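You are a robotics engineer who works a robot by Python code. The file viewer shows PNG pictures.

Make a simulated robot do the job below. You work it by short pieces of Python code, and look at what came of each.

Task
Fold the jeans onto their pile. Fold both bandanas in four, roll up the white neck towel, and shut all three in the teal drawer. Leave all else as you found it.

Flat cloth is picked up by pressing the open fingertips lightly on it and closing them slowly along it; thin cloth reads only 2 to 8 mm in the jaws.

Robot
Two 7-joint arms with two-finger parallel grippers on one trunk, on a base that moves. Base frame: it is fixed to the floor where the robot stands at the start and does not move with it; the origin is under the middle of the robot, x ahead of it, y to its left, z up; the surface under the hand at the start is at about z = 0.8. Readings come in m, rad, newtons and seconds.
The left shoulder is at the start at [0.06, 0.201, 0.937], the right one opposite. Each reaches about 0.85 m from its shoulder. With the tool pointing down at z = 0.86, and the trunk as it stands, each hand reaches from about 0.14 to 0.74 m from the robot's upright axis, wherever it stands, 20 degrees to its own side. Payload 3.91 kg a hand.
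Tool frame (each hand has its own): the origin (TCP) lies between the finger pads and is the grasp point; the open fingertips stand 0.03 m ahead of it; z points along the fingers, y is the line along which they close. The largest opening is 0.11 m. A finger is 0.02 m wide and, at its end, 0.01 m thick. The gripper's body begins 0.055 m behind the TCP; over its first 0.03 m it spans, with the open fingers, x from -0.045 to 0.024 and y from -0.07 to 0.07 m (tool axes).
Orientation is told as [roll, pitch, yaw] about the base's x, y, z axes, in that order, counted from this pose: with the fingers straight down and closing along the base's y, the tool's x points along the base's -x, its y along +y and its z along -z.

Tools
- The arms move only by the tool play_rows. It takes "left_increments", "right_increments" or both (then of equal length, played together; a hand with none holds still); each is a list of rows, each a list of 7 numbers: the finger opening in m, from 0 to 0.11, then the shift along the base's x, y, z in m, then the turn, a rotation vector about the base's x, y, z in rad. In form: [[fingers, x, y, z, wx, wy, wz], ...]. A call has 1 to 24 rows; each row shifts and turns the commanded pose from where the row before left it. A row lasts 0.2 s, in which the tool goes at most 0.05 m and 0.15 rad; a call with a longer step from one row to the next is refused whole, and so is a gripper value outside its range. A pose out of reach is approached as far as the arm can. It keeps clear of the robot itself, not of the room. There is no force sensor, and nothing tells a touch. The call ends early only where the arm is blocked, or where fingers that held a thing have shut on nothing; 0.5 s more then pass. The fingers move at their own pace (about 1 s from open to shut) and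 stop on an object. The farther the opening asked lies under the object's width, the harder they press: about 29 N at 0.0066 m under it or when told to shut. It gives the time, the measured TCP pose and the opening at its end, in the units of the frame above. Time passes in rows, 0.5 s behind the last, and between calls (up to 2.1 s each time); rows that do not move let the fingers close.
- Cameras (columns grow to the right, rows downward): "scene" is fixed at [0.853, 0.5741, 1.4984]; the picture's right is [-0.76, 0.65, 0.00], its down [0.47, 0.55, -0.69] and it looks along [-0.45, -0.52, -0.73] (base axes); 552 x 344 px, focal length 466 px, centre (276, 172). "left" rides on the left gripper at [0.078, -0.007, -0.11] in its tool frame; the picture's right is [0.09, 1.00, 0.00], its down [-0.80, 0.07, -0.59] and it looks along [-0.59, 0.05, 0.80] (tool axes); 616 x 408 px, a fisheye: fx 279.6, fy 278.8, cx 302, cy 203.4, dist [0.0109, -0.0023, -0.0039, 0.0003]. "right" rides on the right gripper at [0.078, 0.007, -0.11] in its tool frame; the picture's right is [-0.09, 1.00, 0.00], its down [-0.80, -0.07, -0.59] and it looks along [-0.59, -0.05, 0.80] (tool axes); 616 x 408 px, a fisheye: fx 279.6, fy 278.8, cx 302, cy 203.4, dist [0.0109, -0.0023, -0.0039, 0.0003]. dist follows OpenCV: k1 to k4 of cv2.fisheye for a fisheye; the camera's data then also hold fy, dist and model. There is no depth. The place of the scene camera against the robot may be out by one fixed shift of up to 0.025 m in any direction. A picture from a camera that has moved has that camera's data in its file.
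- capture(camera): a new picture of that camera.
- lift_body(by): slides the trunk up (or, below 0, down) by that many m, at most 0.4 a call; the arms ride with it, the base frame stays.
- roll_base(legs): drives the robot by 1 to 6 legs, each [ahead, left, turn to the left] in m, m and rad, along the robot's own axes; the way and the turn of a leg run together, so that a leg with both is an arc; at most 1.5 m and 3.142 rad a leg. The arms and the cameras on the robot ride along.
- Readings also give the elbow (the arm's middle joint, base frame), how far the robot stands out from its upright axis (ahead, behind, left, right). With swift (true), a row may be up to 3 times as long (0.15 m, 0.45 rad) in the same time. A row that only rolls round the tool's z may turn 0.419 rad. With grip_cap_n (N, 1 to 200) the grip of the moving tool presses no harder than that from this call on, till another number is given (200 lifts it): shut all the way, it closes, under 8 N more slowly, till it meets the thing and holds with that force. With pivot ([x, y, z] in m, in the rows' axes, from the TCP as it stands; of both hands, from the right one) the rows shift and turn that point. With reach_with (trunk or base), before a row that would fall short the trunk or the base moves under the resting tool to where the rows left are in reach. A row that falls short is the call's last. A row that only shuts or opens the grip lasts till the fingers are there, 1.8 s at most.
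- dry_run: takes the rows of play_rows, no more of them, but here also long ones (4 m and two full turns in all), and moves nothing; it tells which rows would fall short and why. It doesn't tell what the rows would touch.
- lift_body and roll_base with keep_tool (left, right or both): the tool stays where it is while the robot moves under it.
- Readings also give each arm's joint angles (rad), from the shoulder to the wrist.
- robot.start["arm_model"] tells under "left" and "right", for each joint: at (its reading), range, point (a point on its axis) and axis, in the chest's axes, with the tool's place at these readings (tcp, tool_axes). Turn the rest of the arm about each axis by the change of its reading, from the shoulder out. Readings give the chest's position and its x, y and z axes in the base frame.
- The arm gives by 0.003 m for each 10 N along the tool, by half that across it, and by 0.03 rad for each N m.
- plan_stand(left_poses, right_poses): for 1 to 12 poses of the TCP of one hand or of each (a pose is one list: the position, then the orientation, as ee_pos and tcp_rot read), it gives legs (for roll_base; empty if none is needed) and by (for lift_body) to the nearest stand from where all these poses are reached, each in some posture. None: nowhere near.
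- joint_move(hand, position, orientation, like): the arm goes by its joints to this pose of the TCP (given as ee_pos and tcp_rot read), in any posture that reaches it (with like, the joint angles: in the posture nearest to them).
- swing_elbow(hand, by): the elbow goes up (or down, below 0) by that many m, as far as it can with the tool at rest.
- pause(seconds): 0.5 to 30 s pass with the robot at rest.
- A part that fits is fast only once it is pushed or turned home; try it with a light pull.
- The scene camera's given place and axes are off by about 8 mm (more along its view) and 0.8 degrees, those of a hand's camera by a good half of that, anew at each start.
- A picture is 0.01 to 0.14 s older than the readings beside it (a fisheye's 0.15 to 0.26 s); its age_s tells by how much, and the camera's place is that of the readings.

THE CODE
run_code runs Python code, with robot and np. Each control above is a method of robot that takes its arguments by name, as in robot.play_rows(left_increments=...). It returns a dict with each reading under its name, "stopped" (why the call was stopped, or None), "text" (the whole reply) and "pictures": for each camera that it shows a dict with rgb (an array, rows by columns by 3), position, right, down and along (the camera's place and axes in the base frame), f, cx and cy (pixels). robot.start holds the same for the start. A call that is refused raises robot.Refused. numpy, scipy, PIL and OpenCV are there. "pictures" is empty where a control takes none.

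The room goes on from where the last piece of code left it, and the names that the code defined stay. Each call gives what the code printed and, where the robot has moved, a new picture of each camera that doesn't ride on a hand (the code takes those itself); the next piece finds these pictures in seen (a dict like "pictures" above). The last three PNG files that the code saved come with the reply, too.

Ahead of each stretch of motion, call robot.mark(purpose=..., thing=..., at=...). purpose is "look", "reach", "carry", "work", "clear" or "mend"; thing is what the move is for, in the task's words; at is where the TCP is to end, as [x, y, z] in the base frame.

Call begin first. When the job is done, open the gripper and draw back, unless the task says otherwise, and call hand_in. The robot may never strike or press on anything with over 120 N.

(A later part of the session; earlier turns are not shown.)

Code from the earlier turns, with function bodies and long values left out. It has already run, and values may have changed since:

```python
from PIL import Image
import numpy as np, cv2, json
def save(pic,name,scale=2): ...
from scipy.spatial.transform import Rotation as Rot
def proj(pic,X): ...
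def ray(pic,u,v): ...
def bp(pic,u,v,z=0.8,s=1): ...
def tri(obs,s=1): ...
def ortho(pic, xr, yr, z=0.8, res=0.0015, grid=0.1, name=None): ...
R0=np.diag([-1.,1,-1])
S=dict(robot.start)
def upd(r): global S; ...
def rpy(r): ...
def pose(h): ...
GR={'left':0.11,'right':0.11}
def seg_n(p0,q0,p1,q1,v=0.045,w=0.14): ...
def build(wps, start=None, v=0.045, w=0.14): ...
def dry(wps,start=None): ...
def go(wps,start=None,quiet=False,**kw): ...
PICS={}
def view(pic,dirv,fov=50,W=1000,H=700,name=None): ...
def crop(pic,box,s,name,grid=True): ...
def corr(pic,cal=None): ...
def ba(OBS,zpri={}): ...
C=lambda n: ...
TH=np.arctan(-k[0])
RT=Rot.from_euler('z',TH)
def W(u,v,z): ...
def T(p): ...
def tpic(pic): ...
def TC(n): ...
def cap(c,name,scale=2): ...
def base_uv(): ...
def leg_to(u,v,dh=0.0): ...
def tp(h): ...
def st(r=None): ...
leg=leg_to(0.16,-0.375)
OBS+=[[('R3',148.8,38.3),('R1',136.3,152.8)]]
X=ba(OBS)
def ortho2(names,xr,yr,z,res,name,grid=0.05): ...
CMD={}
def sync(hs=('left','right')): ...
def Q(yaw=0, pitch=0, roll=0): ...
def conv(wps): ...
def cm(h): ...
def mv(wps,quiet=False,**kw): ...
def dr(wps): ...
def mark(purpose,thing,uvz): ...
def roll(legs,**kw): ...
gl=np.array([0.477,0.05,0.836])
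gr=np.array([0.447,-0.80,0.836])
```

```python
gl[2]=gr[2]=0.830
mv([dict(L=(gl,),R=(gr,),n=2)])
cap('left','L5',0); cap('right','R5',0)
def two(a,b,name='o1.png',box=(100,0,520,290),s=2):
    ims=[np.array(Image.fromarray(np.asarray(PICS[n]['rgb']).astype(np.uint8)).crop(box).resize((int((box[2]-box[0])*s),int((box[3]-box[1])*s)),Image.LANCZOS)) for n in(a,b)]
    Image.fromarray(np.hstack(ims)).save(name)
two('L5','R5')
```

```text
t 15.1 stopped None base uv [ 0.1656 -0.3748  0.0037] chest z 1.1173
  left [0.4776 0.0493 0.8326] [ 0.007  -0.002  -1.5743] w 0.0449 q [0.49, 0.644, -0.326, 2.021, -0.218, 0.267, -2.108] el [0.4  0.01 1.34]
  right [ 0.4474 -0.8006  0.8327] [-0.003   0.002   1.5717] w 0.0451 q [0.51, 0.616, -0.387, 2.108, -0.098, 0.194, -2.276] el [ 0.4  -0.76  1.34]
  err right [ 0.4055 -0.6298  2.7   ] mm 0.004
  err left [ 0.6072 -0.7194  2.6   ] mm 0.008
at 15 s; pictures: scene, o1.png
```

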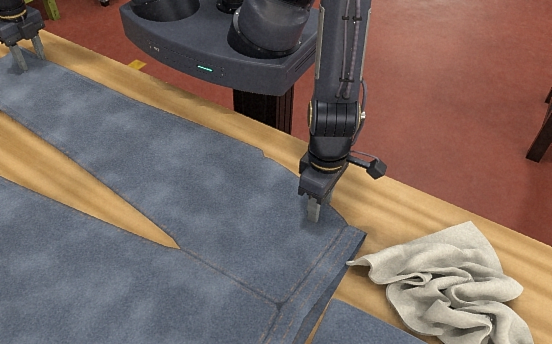

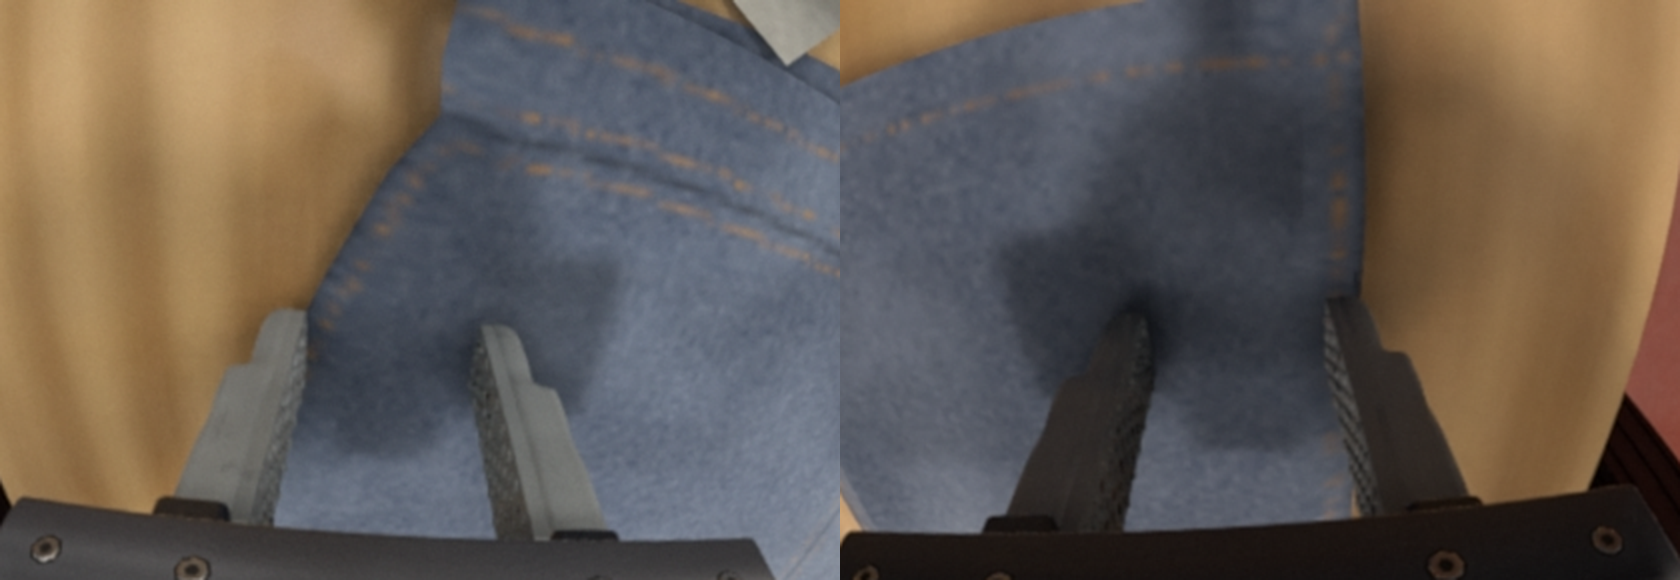

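```python
mark("work","jeans",gl+[0.016,0,0])
gl2=gl+[0.016,0,0.001]; gr2=gr+[0.016,0,0.001]
mv([dict(L=(gl2,None,0.0),R=(gr2,None,0.0),n=7,ramp=True),dict(L=(gl2,),R=(gr2,),n=2)])
cap('left','L6',0); cap('right','R6',0); two('L6','R6')
```

```text
t 17.0 stopped None base uv [ 0.1655 -0.3749  0.0037] chest z 1.1169
  left [0.4926 0.0479 0.833 ] [-0.004  -0.002  -1.5683] w 0.0069 q [0.45, 0.665, -0.333, 1.977, -0.213, 0.309, -2.072] el [0.41 0.   1.34]
  right [ 0.4623 -0.8006  0.8329] [ 0.004  -0.007   1.5727] w 0.0065 q [0.483, 0.632, -0.384, 2.063, -0.093, 0.243, -2.25] el [ 0.4  -0.76  1.34]
  err right [-0.6675 -0.5533  1.9   ] mm 0.008
  err left [-0.4455 -2.1295  2.    ] mm 0.005
at 17 s; pictures: scene, o1.png
```

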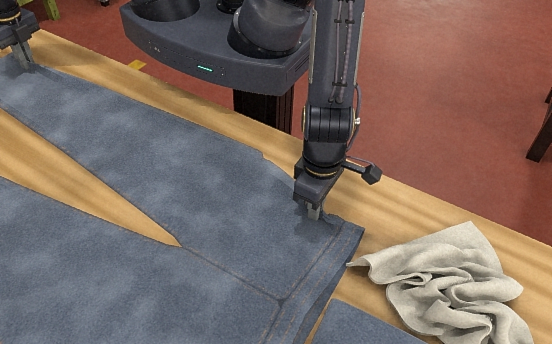

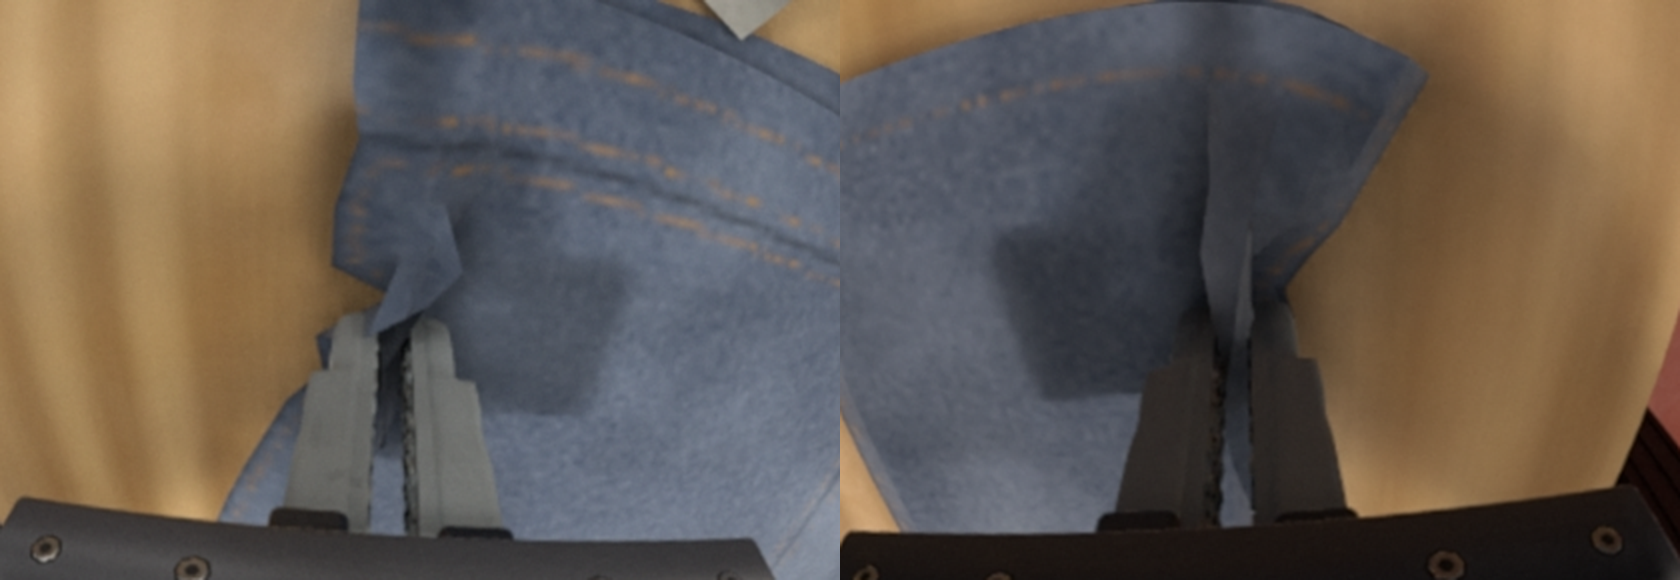

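```python
Z0=0.833
pl=[(0.505,0.06),(0.545,0.12),(0.59,0.155),(0.625,0.165)]
pr=[(0.475,0.06),(0.52,0.115),(0.59,0.15),(0.655,0.16)]
wps=[dict(L=([a[0],0.049,Z0+a[1]],),R=([b[0],-0.799,Z0+b[1]],),v=0.028) for a,b in zip(pl,pr)]
mark("work","jeans",[0.625,0.049,Z0+0.165])
mv(wps)
cap('left','L7',0); cap('right','R7',0); two('L7','R7',box=(0,0,616,300),s=1.4)
```

```text
t 19.9 stopped None base uv [ 0.1656 -0.3748  0.0037] chest z 1.1167
  left [0.6265 0.047  0.9973] [-0.004  -0.002  -1.5683] w 0.0057 q [0.183, 0.511, -0.328, 1.545, -0.187, 0.958, -1.939] el [ 0.39 -0.04  1.38]
  right [ 0.6571 -0.7992  0.9918] [ 0.002  -0.004   1.5727] w 0.0046 q [0.108, 0.604, -0.457, 1.443, -0.066, 0.983, -2.007] el [ 0.42 -0.69  1.37]
  err right [ 2.0501 -0.1538 -1.2   ] mm 0.005
  err left [ 1.4743 -1.988  -0.7   ] mm 0.005
at 20 s; pictures: scene, o1.png
```

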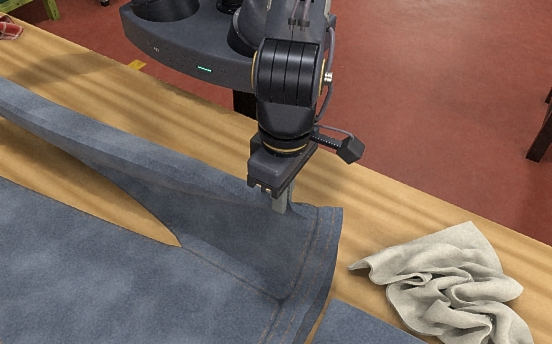

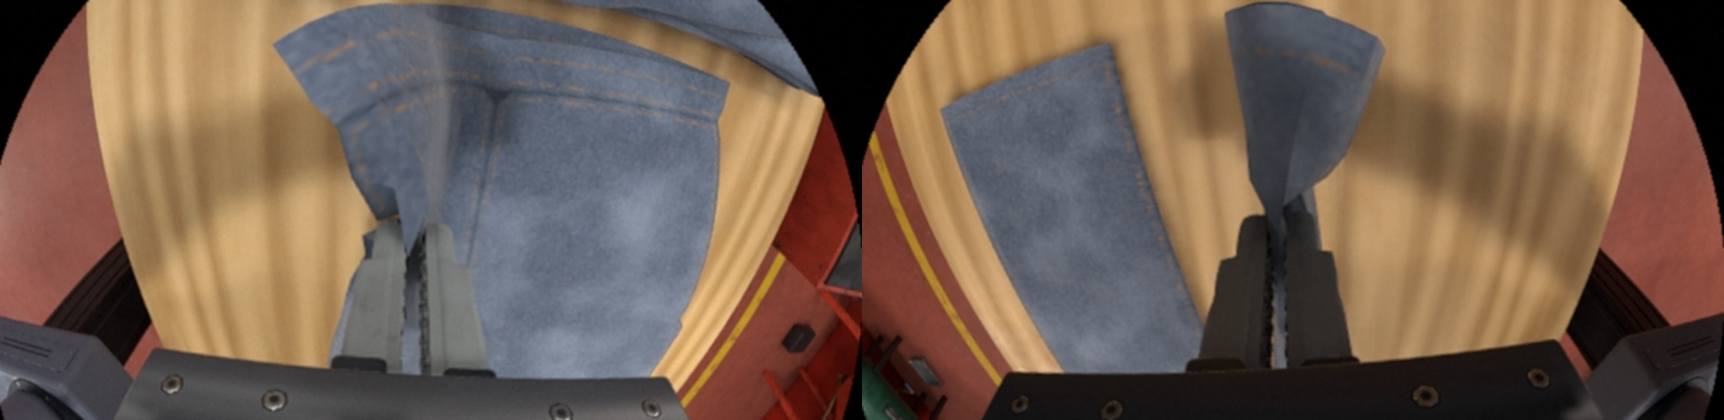

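```python
mark("work","jeans",[0.745,0.049,Z0+0.165])
roll([[0.12,0,0]])
pl=[(0.79,0.145),(0.835,0.105),(0.862,0.06)]
pr=[(0.82,0.135),(0.865,0.095),(0.893,0.055)]
wps=[dict(L=([a[0],0.049,Z0+a[1]],),R=([b[0],-0.799,Z0+b[1]],),v=0.028) for a,b in zip(pl,pr)]
if dr(wps):
    mark("work","jeans",[0.862,0.049,Z0+0.06])
    mv(wps)
cap('left','L8',0); cap('right','R8',0); two('L8','R8',box=(0,0,616,300),s=1.4)
```

```text
t 21.9 stopped None base uv [ 0.2853 -0.3741  0.0067] chest z 1.1167
  left [0.7449 0.0483 0.9971] [-0.004  -0.002  -1.5683] w 0.0057 q [0.183, 0.513, -0.328, 1.545, -0.187, 0.958, -1.939] el [ 0.51 -0.04  1.38]
  right [ 0.7761 -0.7978  0.9915] [-0.     -0.004   1.5747] w 0.0046 q [0.108, 0.604, -0.456, 1.443, -0.065, 0.983, -2.007] el [ 0.54 -0.69  1.37]
every row is in reach
t 23.9 stopped None base uv [ 0.2853 -0.3741  0.0067] chest z 1.1168
  left [0.8631 0.047  0.8921] [-0.002   0.     -1.5663] w 0.0057 q [0.262, 0.981, -0.255, 1.047, -0.131, 0.997, -1.902] el [ 0.61 -0.04  1.27]
  right [ 0.8947 -0.7986  0.8868] [ 0.     -0.002   1.5747] w 0.0046 q [0.241, 1.082, -0.363, 0.871, 0.0, 1.075, -1.962] el [ 0.64 -0.7   1.24]
  err right [ 1.7065  0.4137 -1.2   ] mm 0.003
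  err left [ 1.0825 -2.0134 -0.9   ] mm 0.005
at 24 s; pictures: scene, o1.png
```

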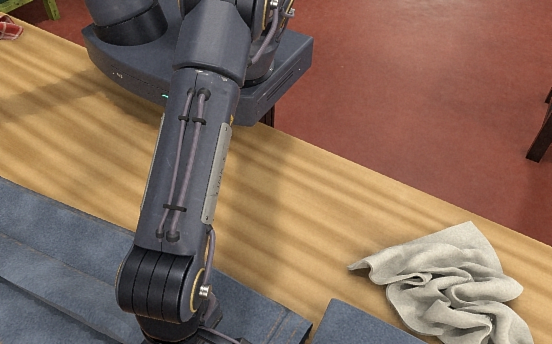

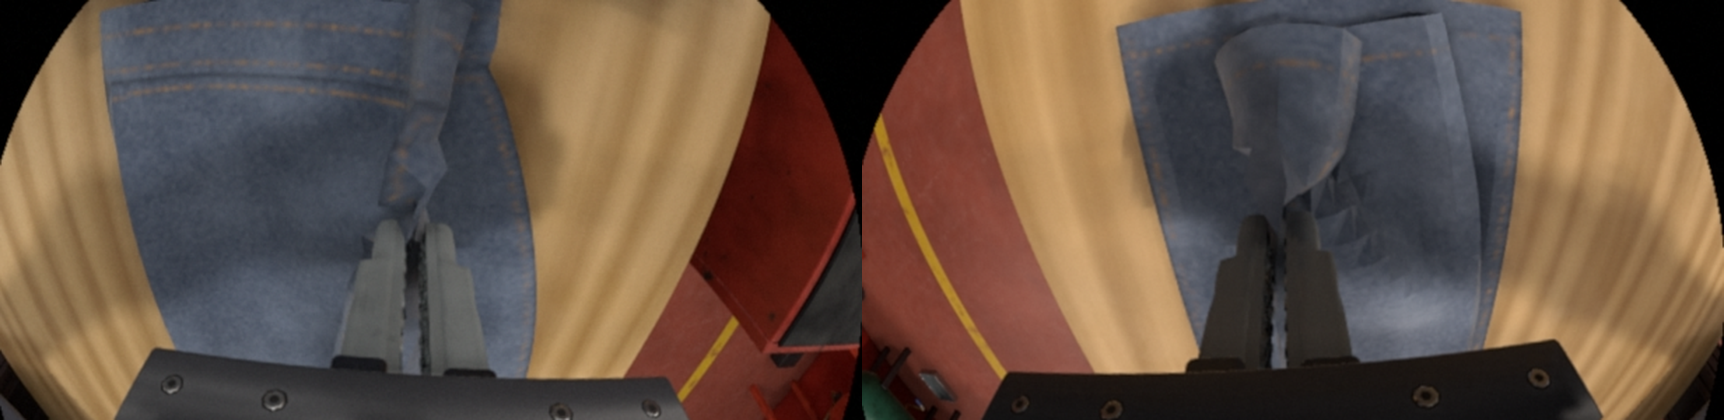

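```python
cap('scene','S8',2)
two('L8','R8',box=(50,0,500,280),s=2,name='o2.png')
ortho2(['L8','R8'],[(0.6,1.05)]*2,[(-0.25,0.25),(-0.95,-0.45)],0.812,0.0008,'o1.png')
```

```text
at 24 s; pictures: S8.png, o2.png, o1.png
```

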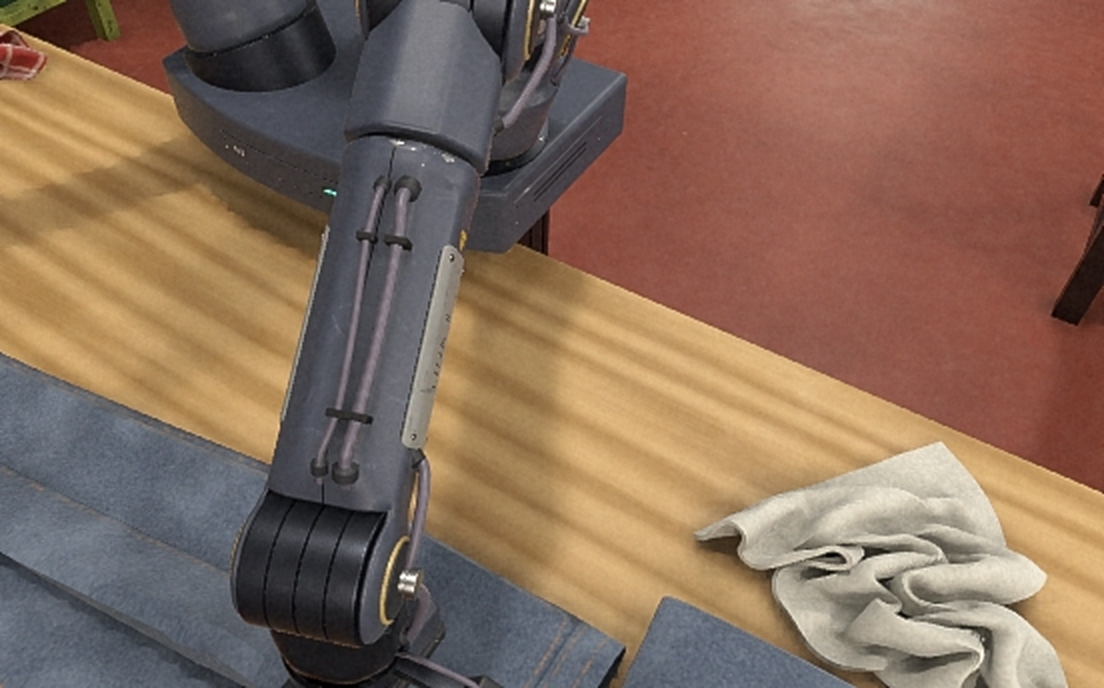

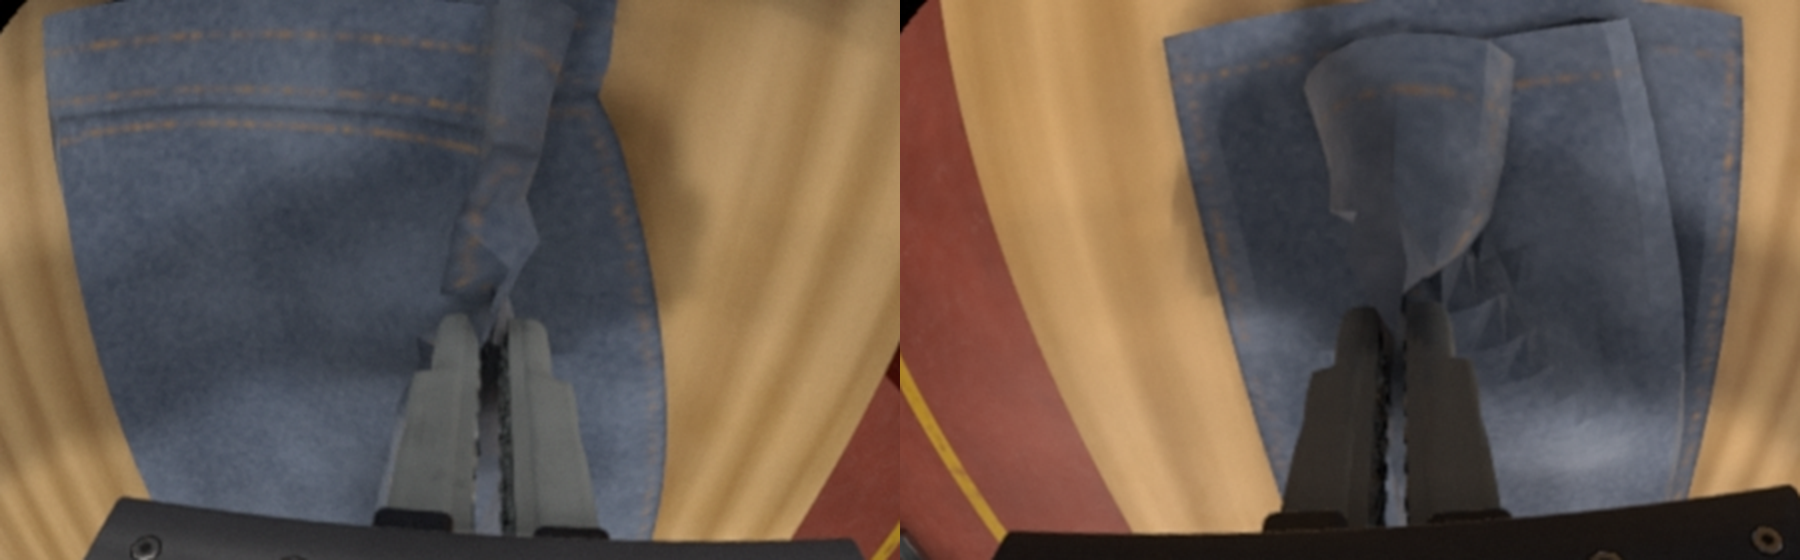

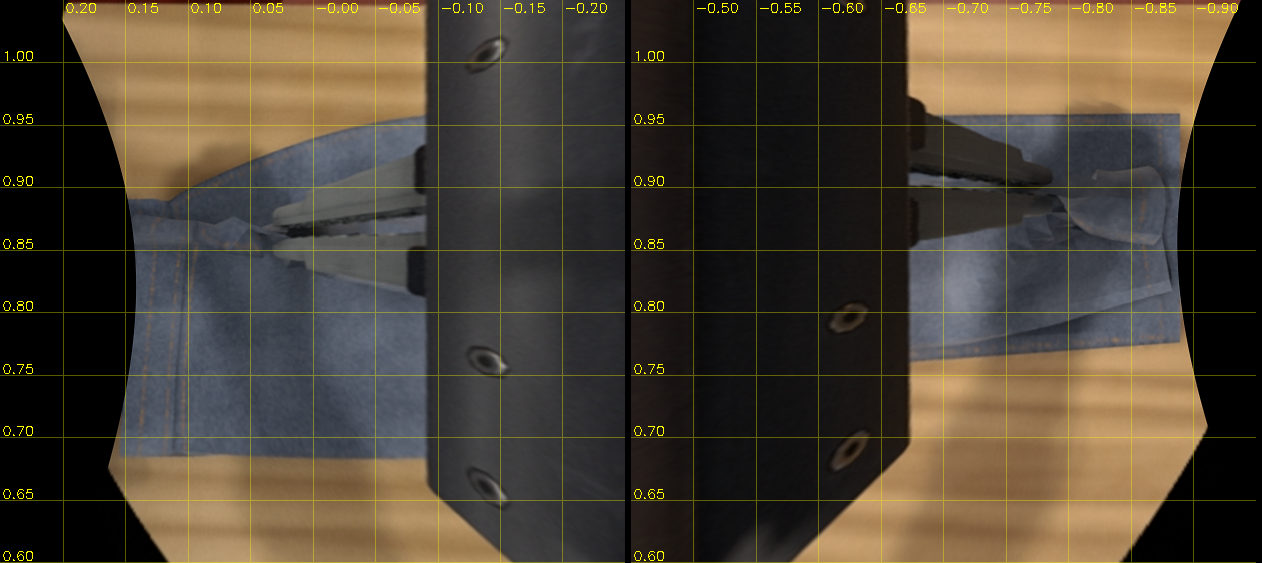

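```python
mark("mend","jeans",[0.89,-0.797,Z0+0.06])
wps=[dict(L=([0.85,0.049,Z0+0.075],),R=([0.85,-0.797,Z0+0.125],),v=0.035),
     dict(L=([0.835,0.049,Z0+0.10],),R=([0.80,-0.797,Z0+0.15],),v=0.03),
     dict(R=([0.772,-0.797,Z0+0.145],),v=0.02),
     dict(R=([0.775,-0.797,Z0+0.125],),n=2)]
mv(wps)
cap('right','R9',2)
ortho2(['R9'],[(0.6,1.05)],[(-0.95,-0.45)],0.812,0.0008,'o1.png')
```

```text
t 26.6 stopped None base uv [ 0.2853 -0.3741  0.0067] chest z 1.1164
  left [0.8363 0.0461 0.9319] [-0.004  -0.002  -1.5683] w 0.0057 q [0.236, 0.841, -0.265, 1.187, -0.147, 0.997, -1.906] el [ 0.59 -0.04  1.31]
  right [ 0.777  -0.7966  0.9565] [ 0.     -0.002   1.5747] w 0.0046 q [0.141, 0.661, -0.438, 1.466, -0.056, 0.897, -2.011] el [ 0.55 -0.69  1.36]
  err right [ 2.0181  0.3824 -1.5   ] mm 0.003
  err left [ 1.259 -2.885 -1.1  ] mm 0.005
at 27 s; pictures: scene, R9.png, o1.png
```

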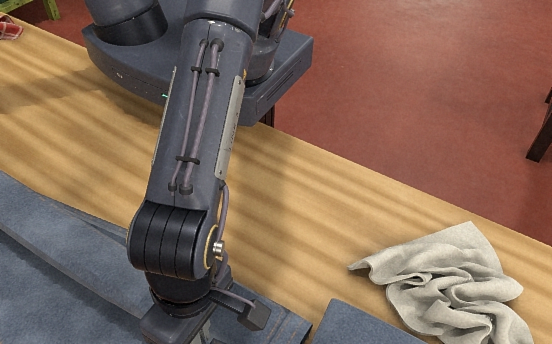

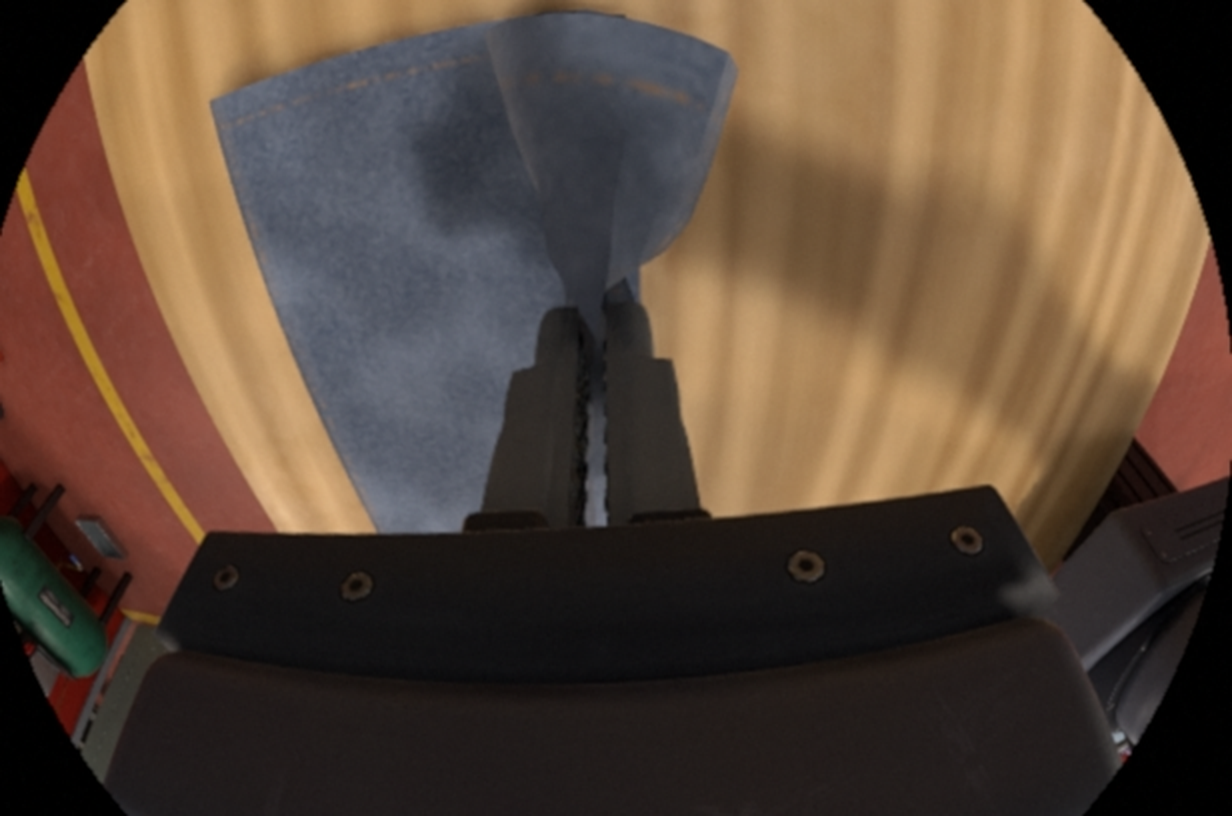

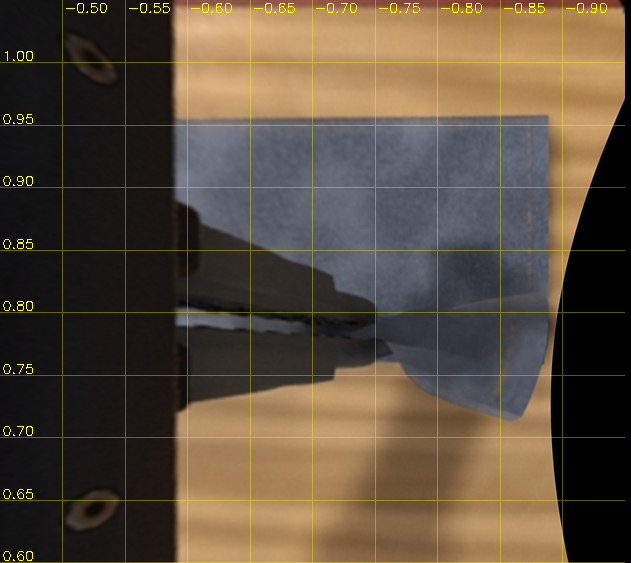

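```python
mark("work","jeans",[0.876,0.049,Z0+0.025])
wps=[dict(R=([0.80,-0.798,Z0+0.112],),n=2),
     dict(L=([0.85,0.049,Z0+0.08],),R=([0.845,-0.799,Z0+0.092],),v=0.025),
     dict(L=([0.867,0.049,Z0+0.05],),R=([0.882,-0.799,Z0+0.058],),v=0.025),
     dict(L=([0.877,0.049,Z0+0.025],),R=([0.903,-0.799,Z0+0.025],),v=0.02)]
mv(wps)
cap('left','L10',0); cap('right','R10',0); two('L10','R10',box=(50,0,500,280),s=2,name='o2.png')
ortho2(['L10','R10'],[(0.6,1.05)]*2,[(-0.25,0.25),(-0.95,-0.45)],0.812,0.0008,'o1.png')
```

```text
t 29.2 stopped None base uv [ 0.2853 -0.3741  0.0067] chest z 1.1165
  left [0.8777 0.047  0.8576] [-0.002   0.     -1.5663] w 0.0057 q [0.29, 1.086, -0.237, 0.944, -0.134, 0.99, -1.897] el [ 0.63 -0.04  1.23]
  right [ 0.9048 -0.7989  0.8569] [ 0.     -0.002   1.5747] w 0.0046 q [0.269, 1.169, -0.347, 0.782, -0.002, 1.072, -1.953] el [ 0.65 -0.7   1.21]
  err right [ 1.7608  0.1477 -1.1   ] mm 0.003
  err left [ 0.6609 -2.0292 -0.4   ] mm 0.005
at 29 s; pictures: scene, o2.png, o1.png
```

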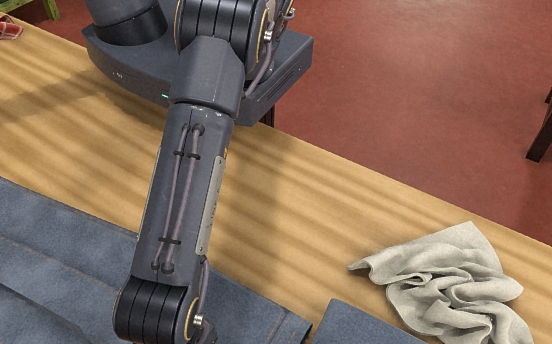

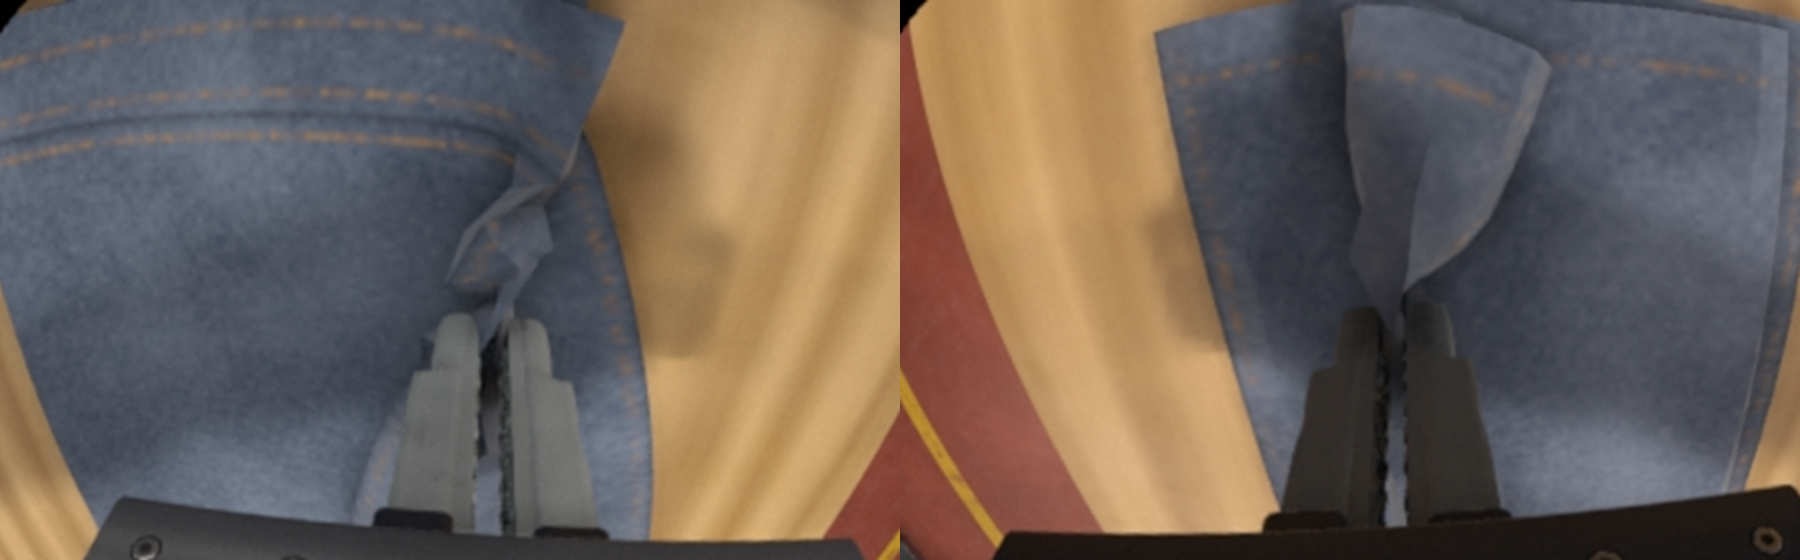

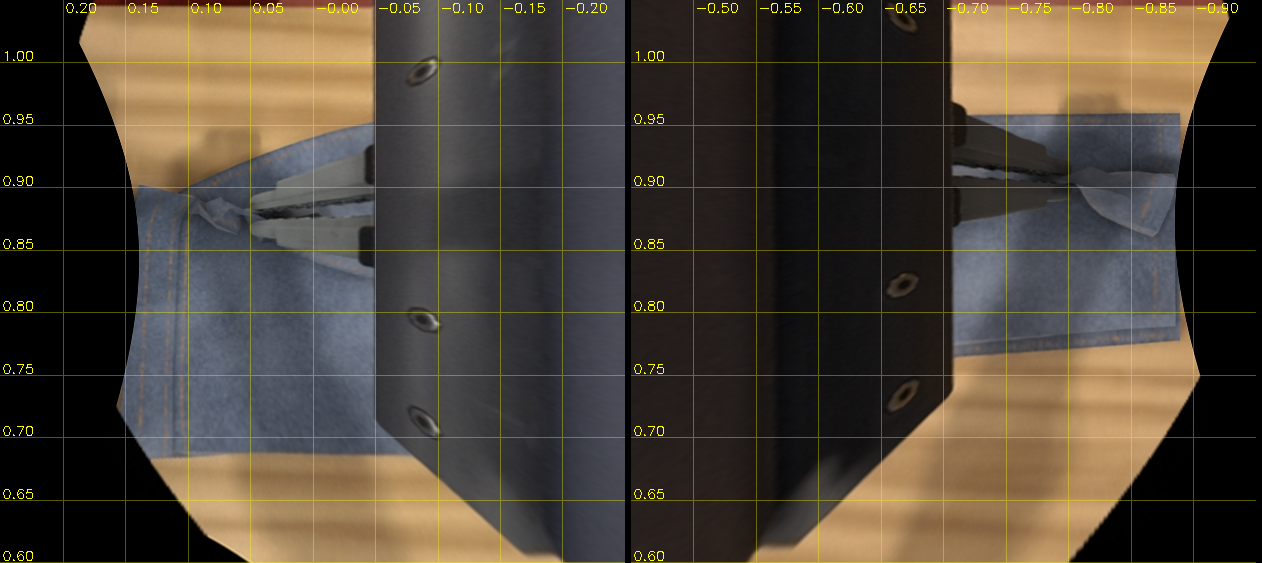

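```python
def QT(yaw,tu=0,tv=0):  # yaw in the table frame; fingers lean toward +u by tu, toward +v by tv (degrees)
    return Rot.from_rotvec(np.radians([tv,-tu,0]))*Q(yaw)
mark("clear","jeans",[0.91,0.049,Z0+0.022])
wps=[dict(L=([0.91,0.049,Z0+0.020],None,0.06),R=([0.933,-0.799,Z0+0.022],QT(90,10),0.06),n=5,ramp=True)]
if dr(wps): mv(wps)
cap('left','L11',0); cap('right','R11',0); two('L11','R11',box=(50,0,500,280),s=2,name='o2.png')
```

```text
every row is in reach
t 31.4 stopped None base uv [ 0.2853 -0.3741  0.0067] chest z 1.1165
  left [0.9102 0.0469 0.8528] [-0.007   0.     -1.5683] w 0.0601 q [0.3, 1.208, -0.225, 0.703, -0.129, 1.119, -1.894] el [ 0.64 -0.04  1.2 ]
  right [ 0.9346 -0.7994  0.8544] [-0.171   0.      1.5747] w 0.0598 q [0.288, 1.159, -0.302, 0.813, 0.026, 0.89, -1.981] el [ 0.64 -0.7   1.21]
  err right [ 1.5776 -0.4266 -0.6   ] mm 0.005
  err left [ 0.2015 -2.0549 -0.2   ] mm 0.007
at 32 s; pictures: scene, o2.png
```

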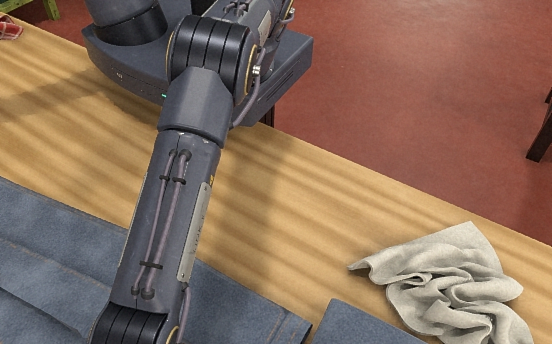

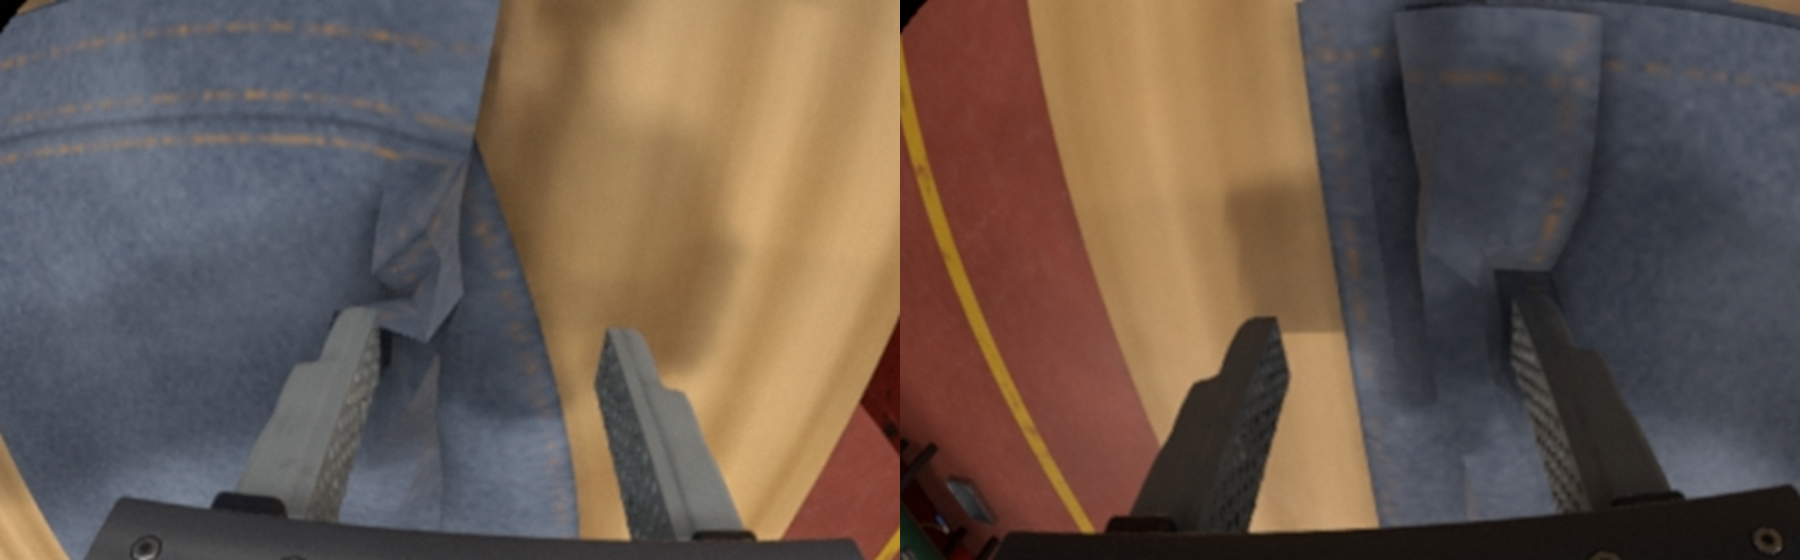

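```python
def tcp_for_tip(tip,q,side_vec,w):
    # TCP such that the middle of the fingertip lying toward side_vec is at tip (table frame)
    M=q.as_matrix()@R0; y=M[:,1]*np.sign(M[:,1]@np.array(side_vec,float))
    return np.array(tip)-0.03*M[:,2]-(w/2+0.005)*y
qa,qb=QT(-90,10),QT(90,17); qa2,qb2=QT(-90,24),QT(90,32)
n_=[-1,0,0]
wps=[dict(L=(tcp_for_tip([0.885,0.049,0.816],qa,n_,0.06),qa),R=(tcp_for_tip([0.912,-0.799,0.815],qb,n_,0.06),qb),n=2),
     dict(L=(tcp_for_tip([0.95,0.049,0.816],qa2,n_,0.06),qa2),R=(tcp_for_tip([0.98,-0.799,0.815],qb2,n_,0.06),qb2),n=5),
     dict(L=(tcp_for_tip([0.965,0.049,0.86],qa2,n_,0.06),qa2),R=(tcp_for_tip([0.99,-0.799,0.86],qb2,n_,0.06),qb2),n=2)]
if dr(wps):
    mark("work","jeans",wps[-1]['L'][0]); mv(wps)
cap('left','L12',0); cap('right','R12',0); two('L12','R12',box=(50,0,616,300),s=1.6,name='o2.png')
```

```text
every row is in reach
t 34.1 stopped None base uv [ 0.2853 -0.3741  0.0067] chest z 1.1161
  left [0.9852 0.0465 0.9011] [ 0.417  -0.     -1.5683] w 0.0601 q [0.312, 1.108, -0.138, 0.798, -0.052, 0.724, -1.962] el [ 0.63 -0.03  1.23]
  right [ 1.0049 -0.7995  0.9025] [-0.56   -0.003   1.5747] w 0.0598 q [0.328, 1.098, -0.169, 0.85, 0.122, 0.553, -2.105] el [ 0.63 -0.72  1.23]
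  err right [ 1.1557 -0.4864 -1.4886] mm 0.005
  err left [ 0.4057 -2.5292 -0.5421] mm 0.003
at 34 s; pictures: scene, o2.png
```

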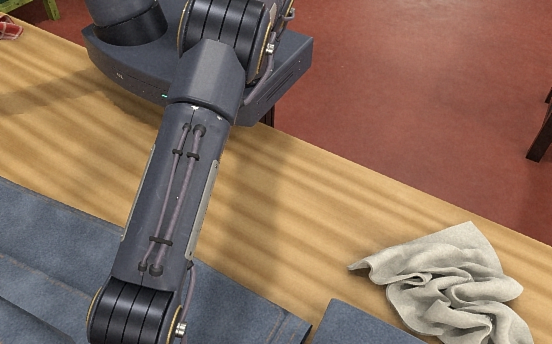

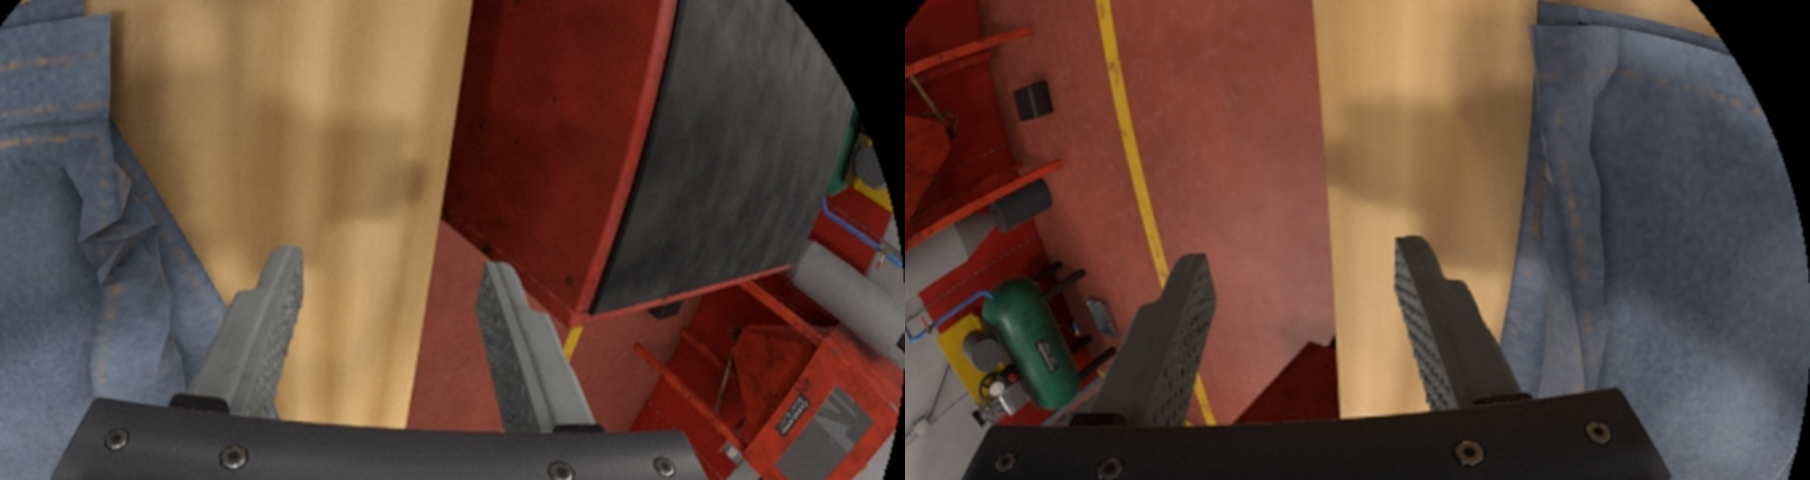

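```python
wps=[dict(L=([0.80,-0.06,1.02],QT(-90,0)),R=([0.80,-0.64,1.02],QT(90,0)))]
if dr(wps):
    mark("mend","jeans",wps[-1]['L'][0]); mv(wps)
cap('left','L13',2); cap('right','R13',2)
ortho2(['L13','R13'],[(0.6,1.05)]*2,[(-0.5,0.15),(-0.85,-0.2)],0.82,0.0008,'o1.png')
```

```text
every row is in reach
t 36.1 stopped None base uv [ 0.2853 -0.3741  0.0067] chest z 1.1167
  left [ 0.8009 -0.0624  1.0187] [-0.002   0.     -1.5653] w 0.0601 q [-0.075, 0.595, -0.323, 1.475, -0.192, 1.035, -1.669] el [ 0.53 -0.09  1.38]
  right [ 0.8014 -0.6401  1.019 ] [-0.002  -0.005   1.5727] w 0.0598 q [-0.264, 0.62, -0.478, 1.529, -0.086, 1.0, -1.651] el [ 0.54 -0.62  1.39]
  err right [ 1.4496 -0.1077 -1.    ] mm 0.006
  err left [ 0.8708 -2.3702 -1.3   ] mm 0.006
at 36 s; pictures: scene, L13.png, R13.png, o1.png
```

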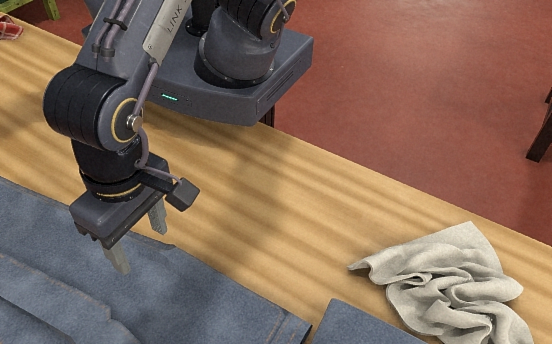

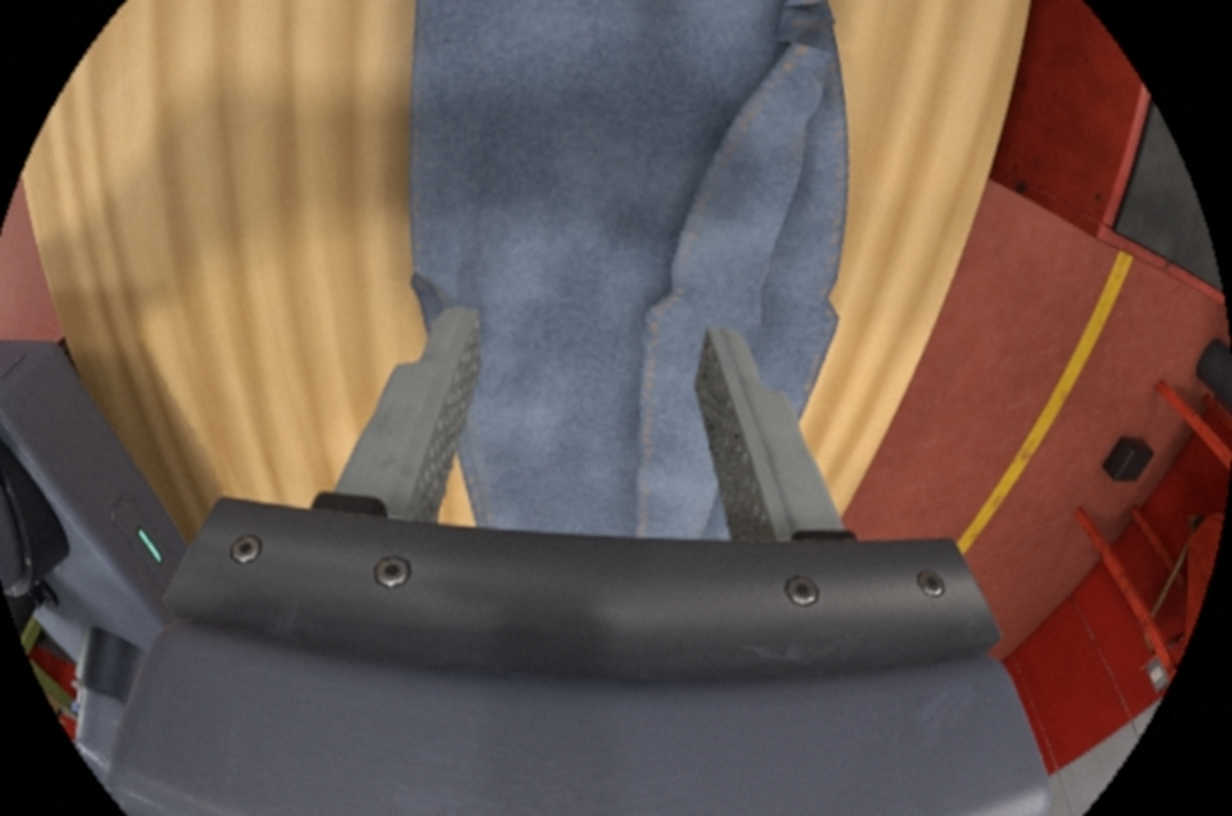

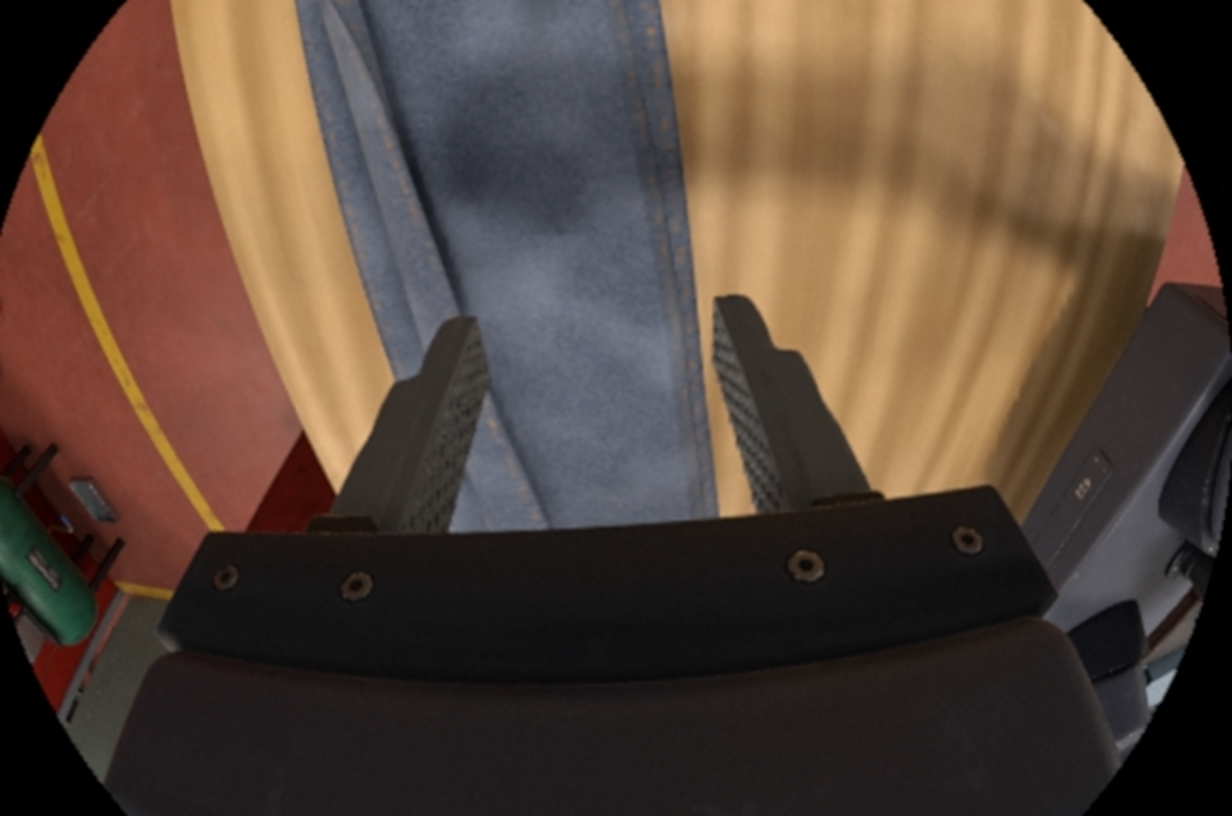

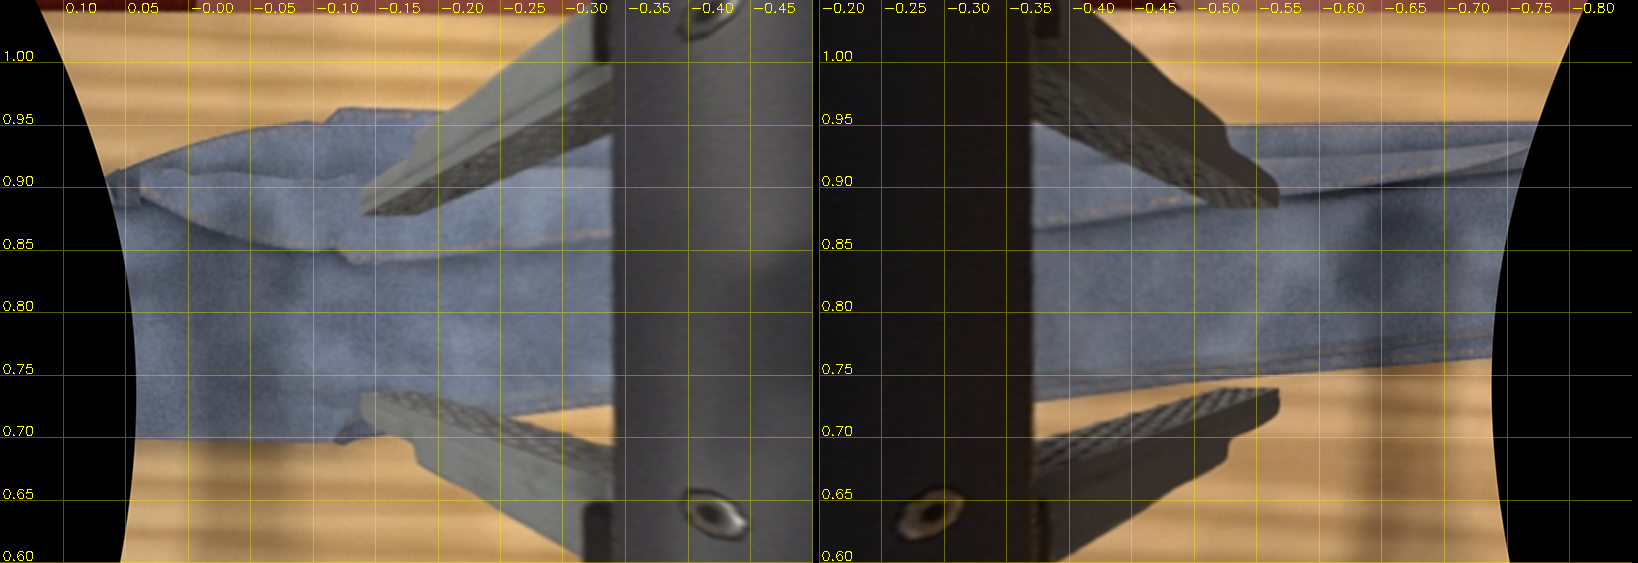

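```python
cap('scene','S13',0)
print(T(tri([(C('L13'),324.3,156),(C('S13'),110,308)])[0]), T(tri([(C('L13'),206,137),(C('S13'),174,245)])[0]))
w_=0.09
def tipwp(ul,zl,tl,ur,zr,tr,**k):
    qa,qb=QT(-90,tl),QT(90,tr)
    return dict(L=(tcp_for_tip([ul,-0.115,zl],qa,n_,w_),qa,w_),R=(tcp_for_tip([ur,-0.42,zr],qb,n_,w_),qb,w_),**k)
wps=[tipwp(0.822,0.845,5,0.852,0.845,5),tipwp(0.825,0.8165,5,0.856,0.8165,5,n=2),
     tipwp(0.90,0.8175,15,0.905,0.8175,15,n=5),tipwp(0.945,0.822,25,0.94,0.822,25,n=3),tipwp(0.975,0.828,30,0.965,0.828,30,n=2),tipwp(0.98,0.87,28,0.97,0.87,28)]
if dr(wps):
    mark("mend","jeans",wps[-1]['L'][0]); mv(wps)
cap('left','L14',0); cap('right','R14',0); two('L14','R14',box=(0,0,616,300),s=1.5,name='o2.png')
```

```text
[ 0.8394 -0.1284  0.8265] [ 0.7059 -0.1055  0.849 ]
every row is in reach
t 40.7 stopped None base uv [ 0.2853 -0.3741  0.0067] chest z 1.1161
  left [ 1.0101 -0.117   0.9193] [ 0.492  -0.004  -1.5703] w 0.0901 q [-0.01, 1.093, -0.23, 1.002, -0.148, 0.534, -1.602] el [ 0.64 -0.12  1.26]
  right [ 1.0005 -0.4203  0.9192] [-0.489  -0.002   1.5727] w 0.0899 q [-0.449, 1.272, -0.48, 0.962, -0.033, 0.572, -1.243] el [ 0.64 -0.48  1.26]
  err right [ 0.3873 -0.2527 -0.762 ] mm 0.003
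  err left [-0.0051 -1.9596 -0.662 ] mm 0.005
at 41 s; pictures: scene, o2.png
```

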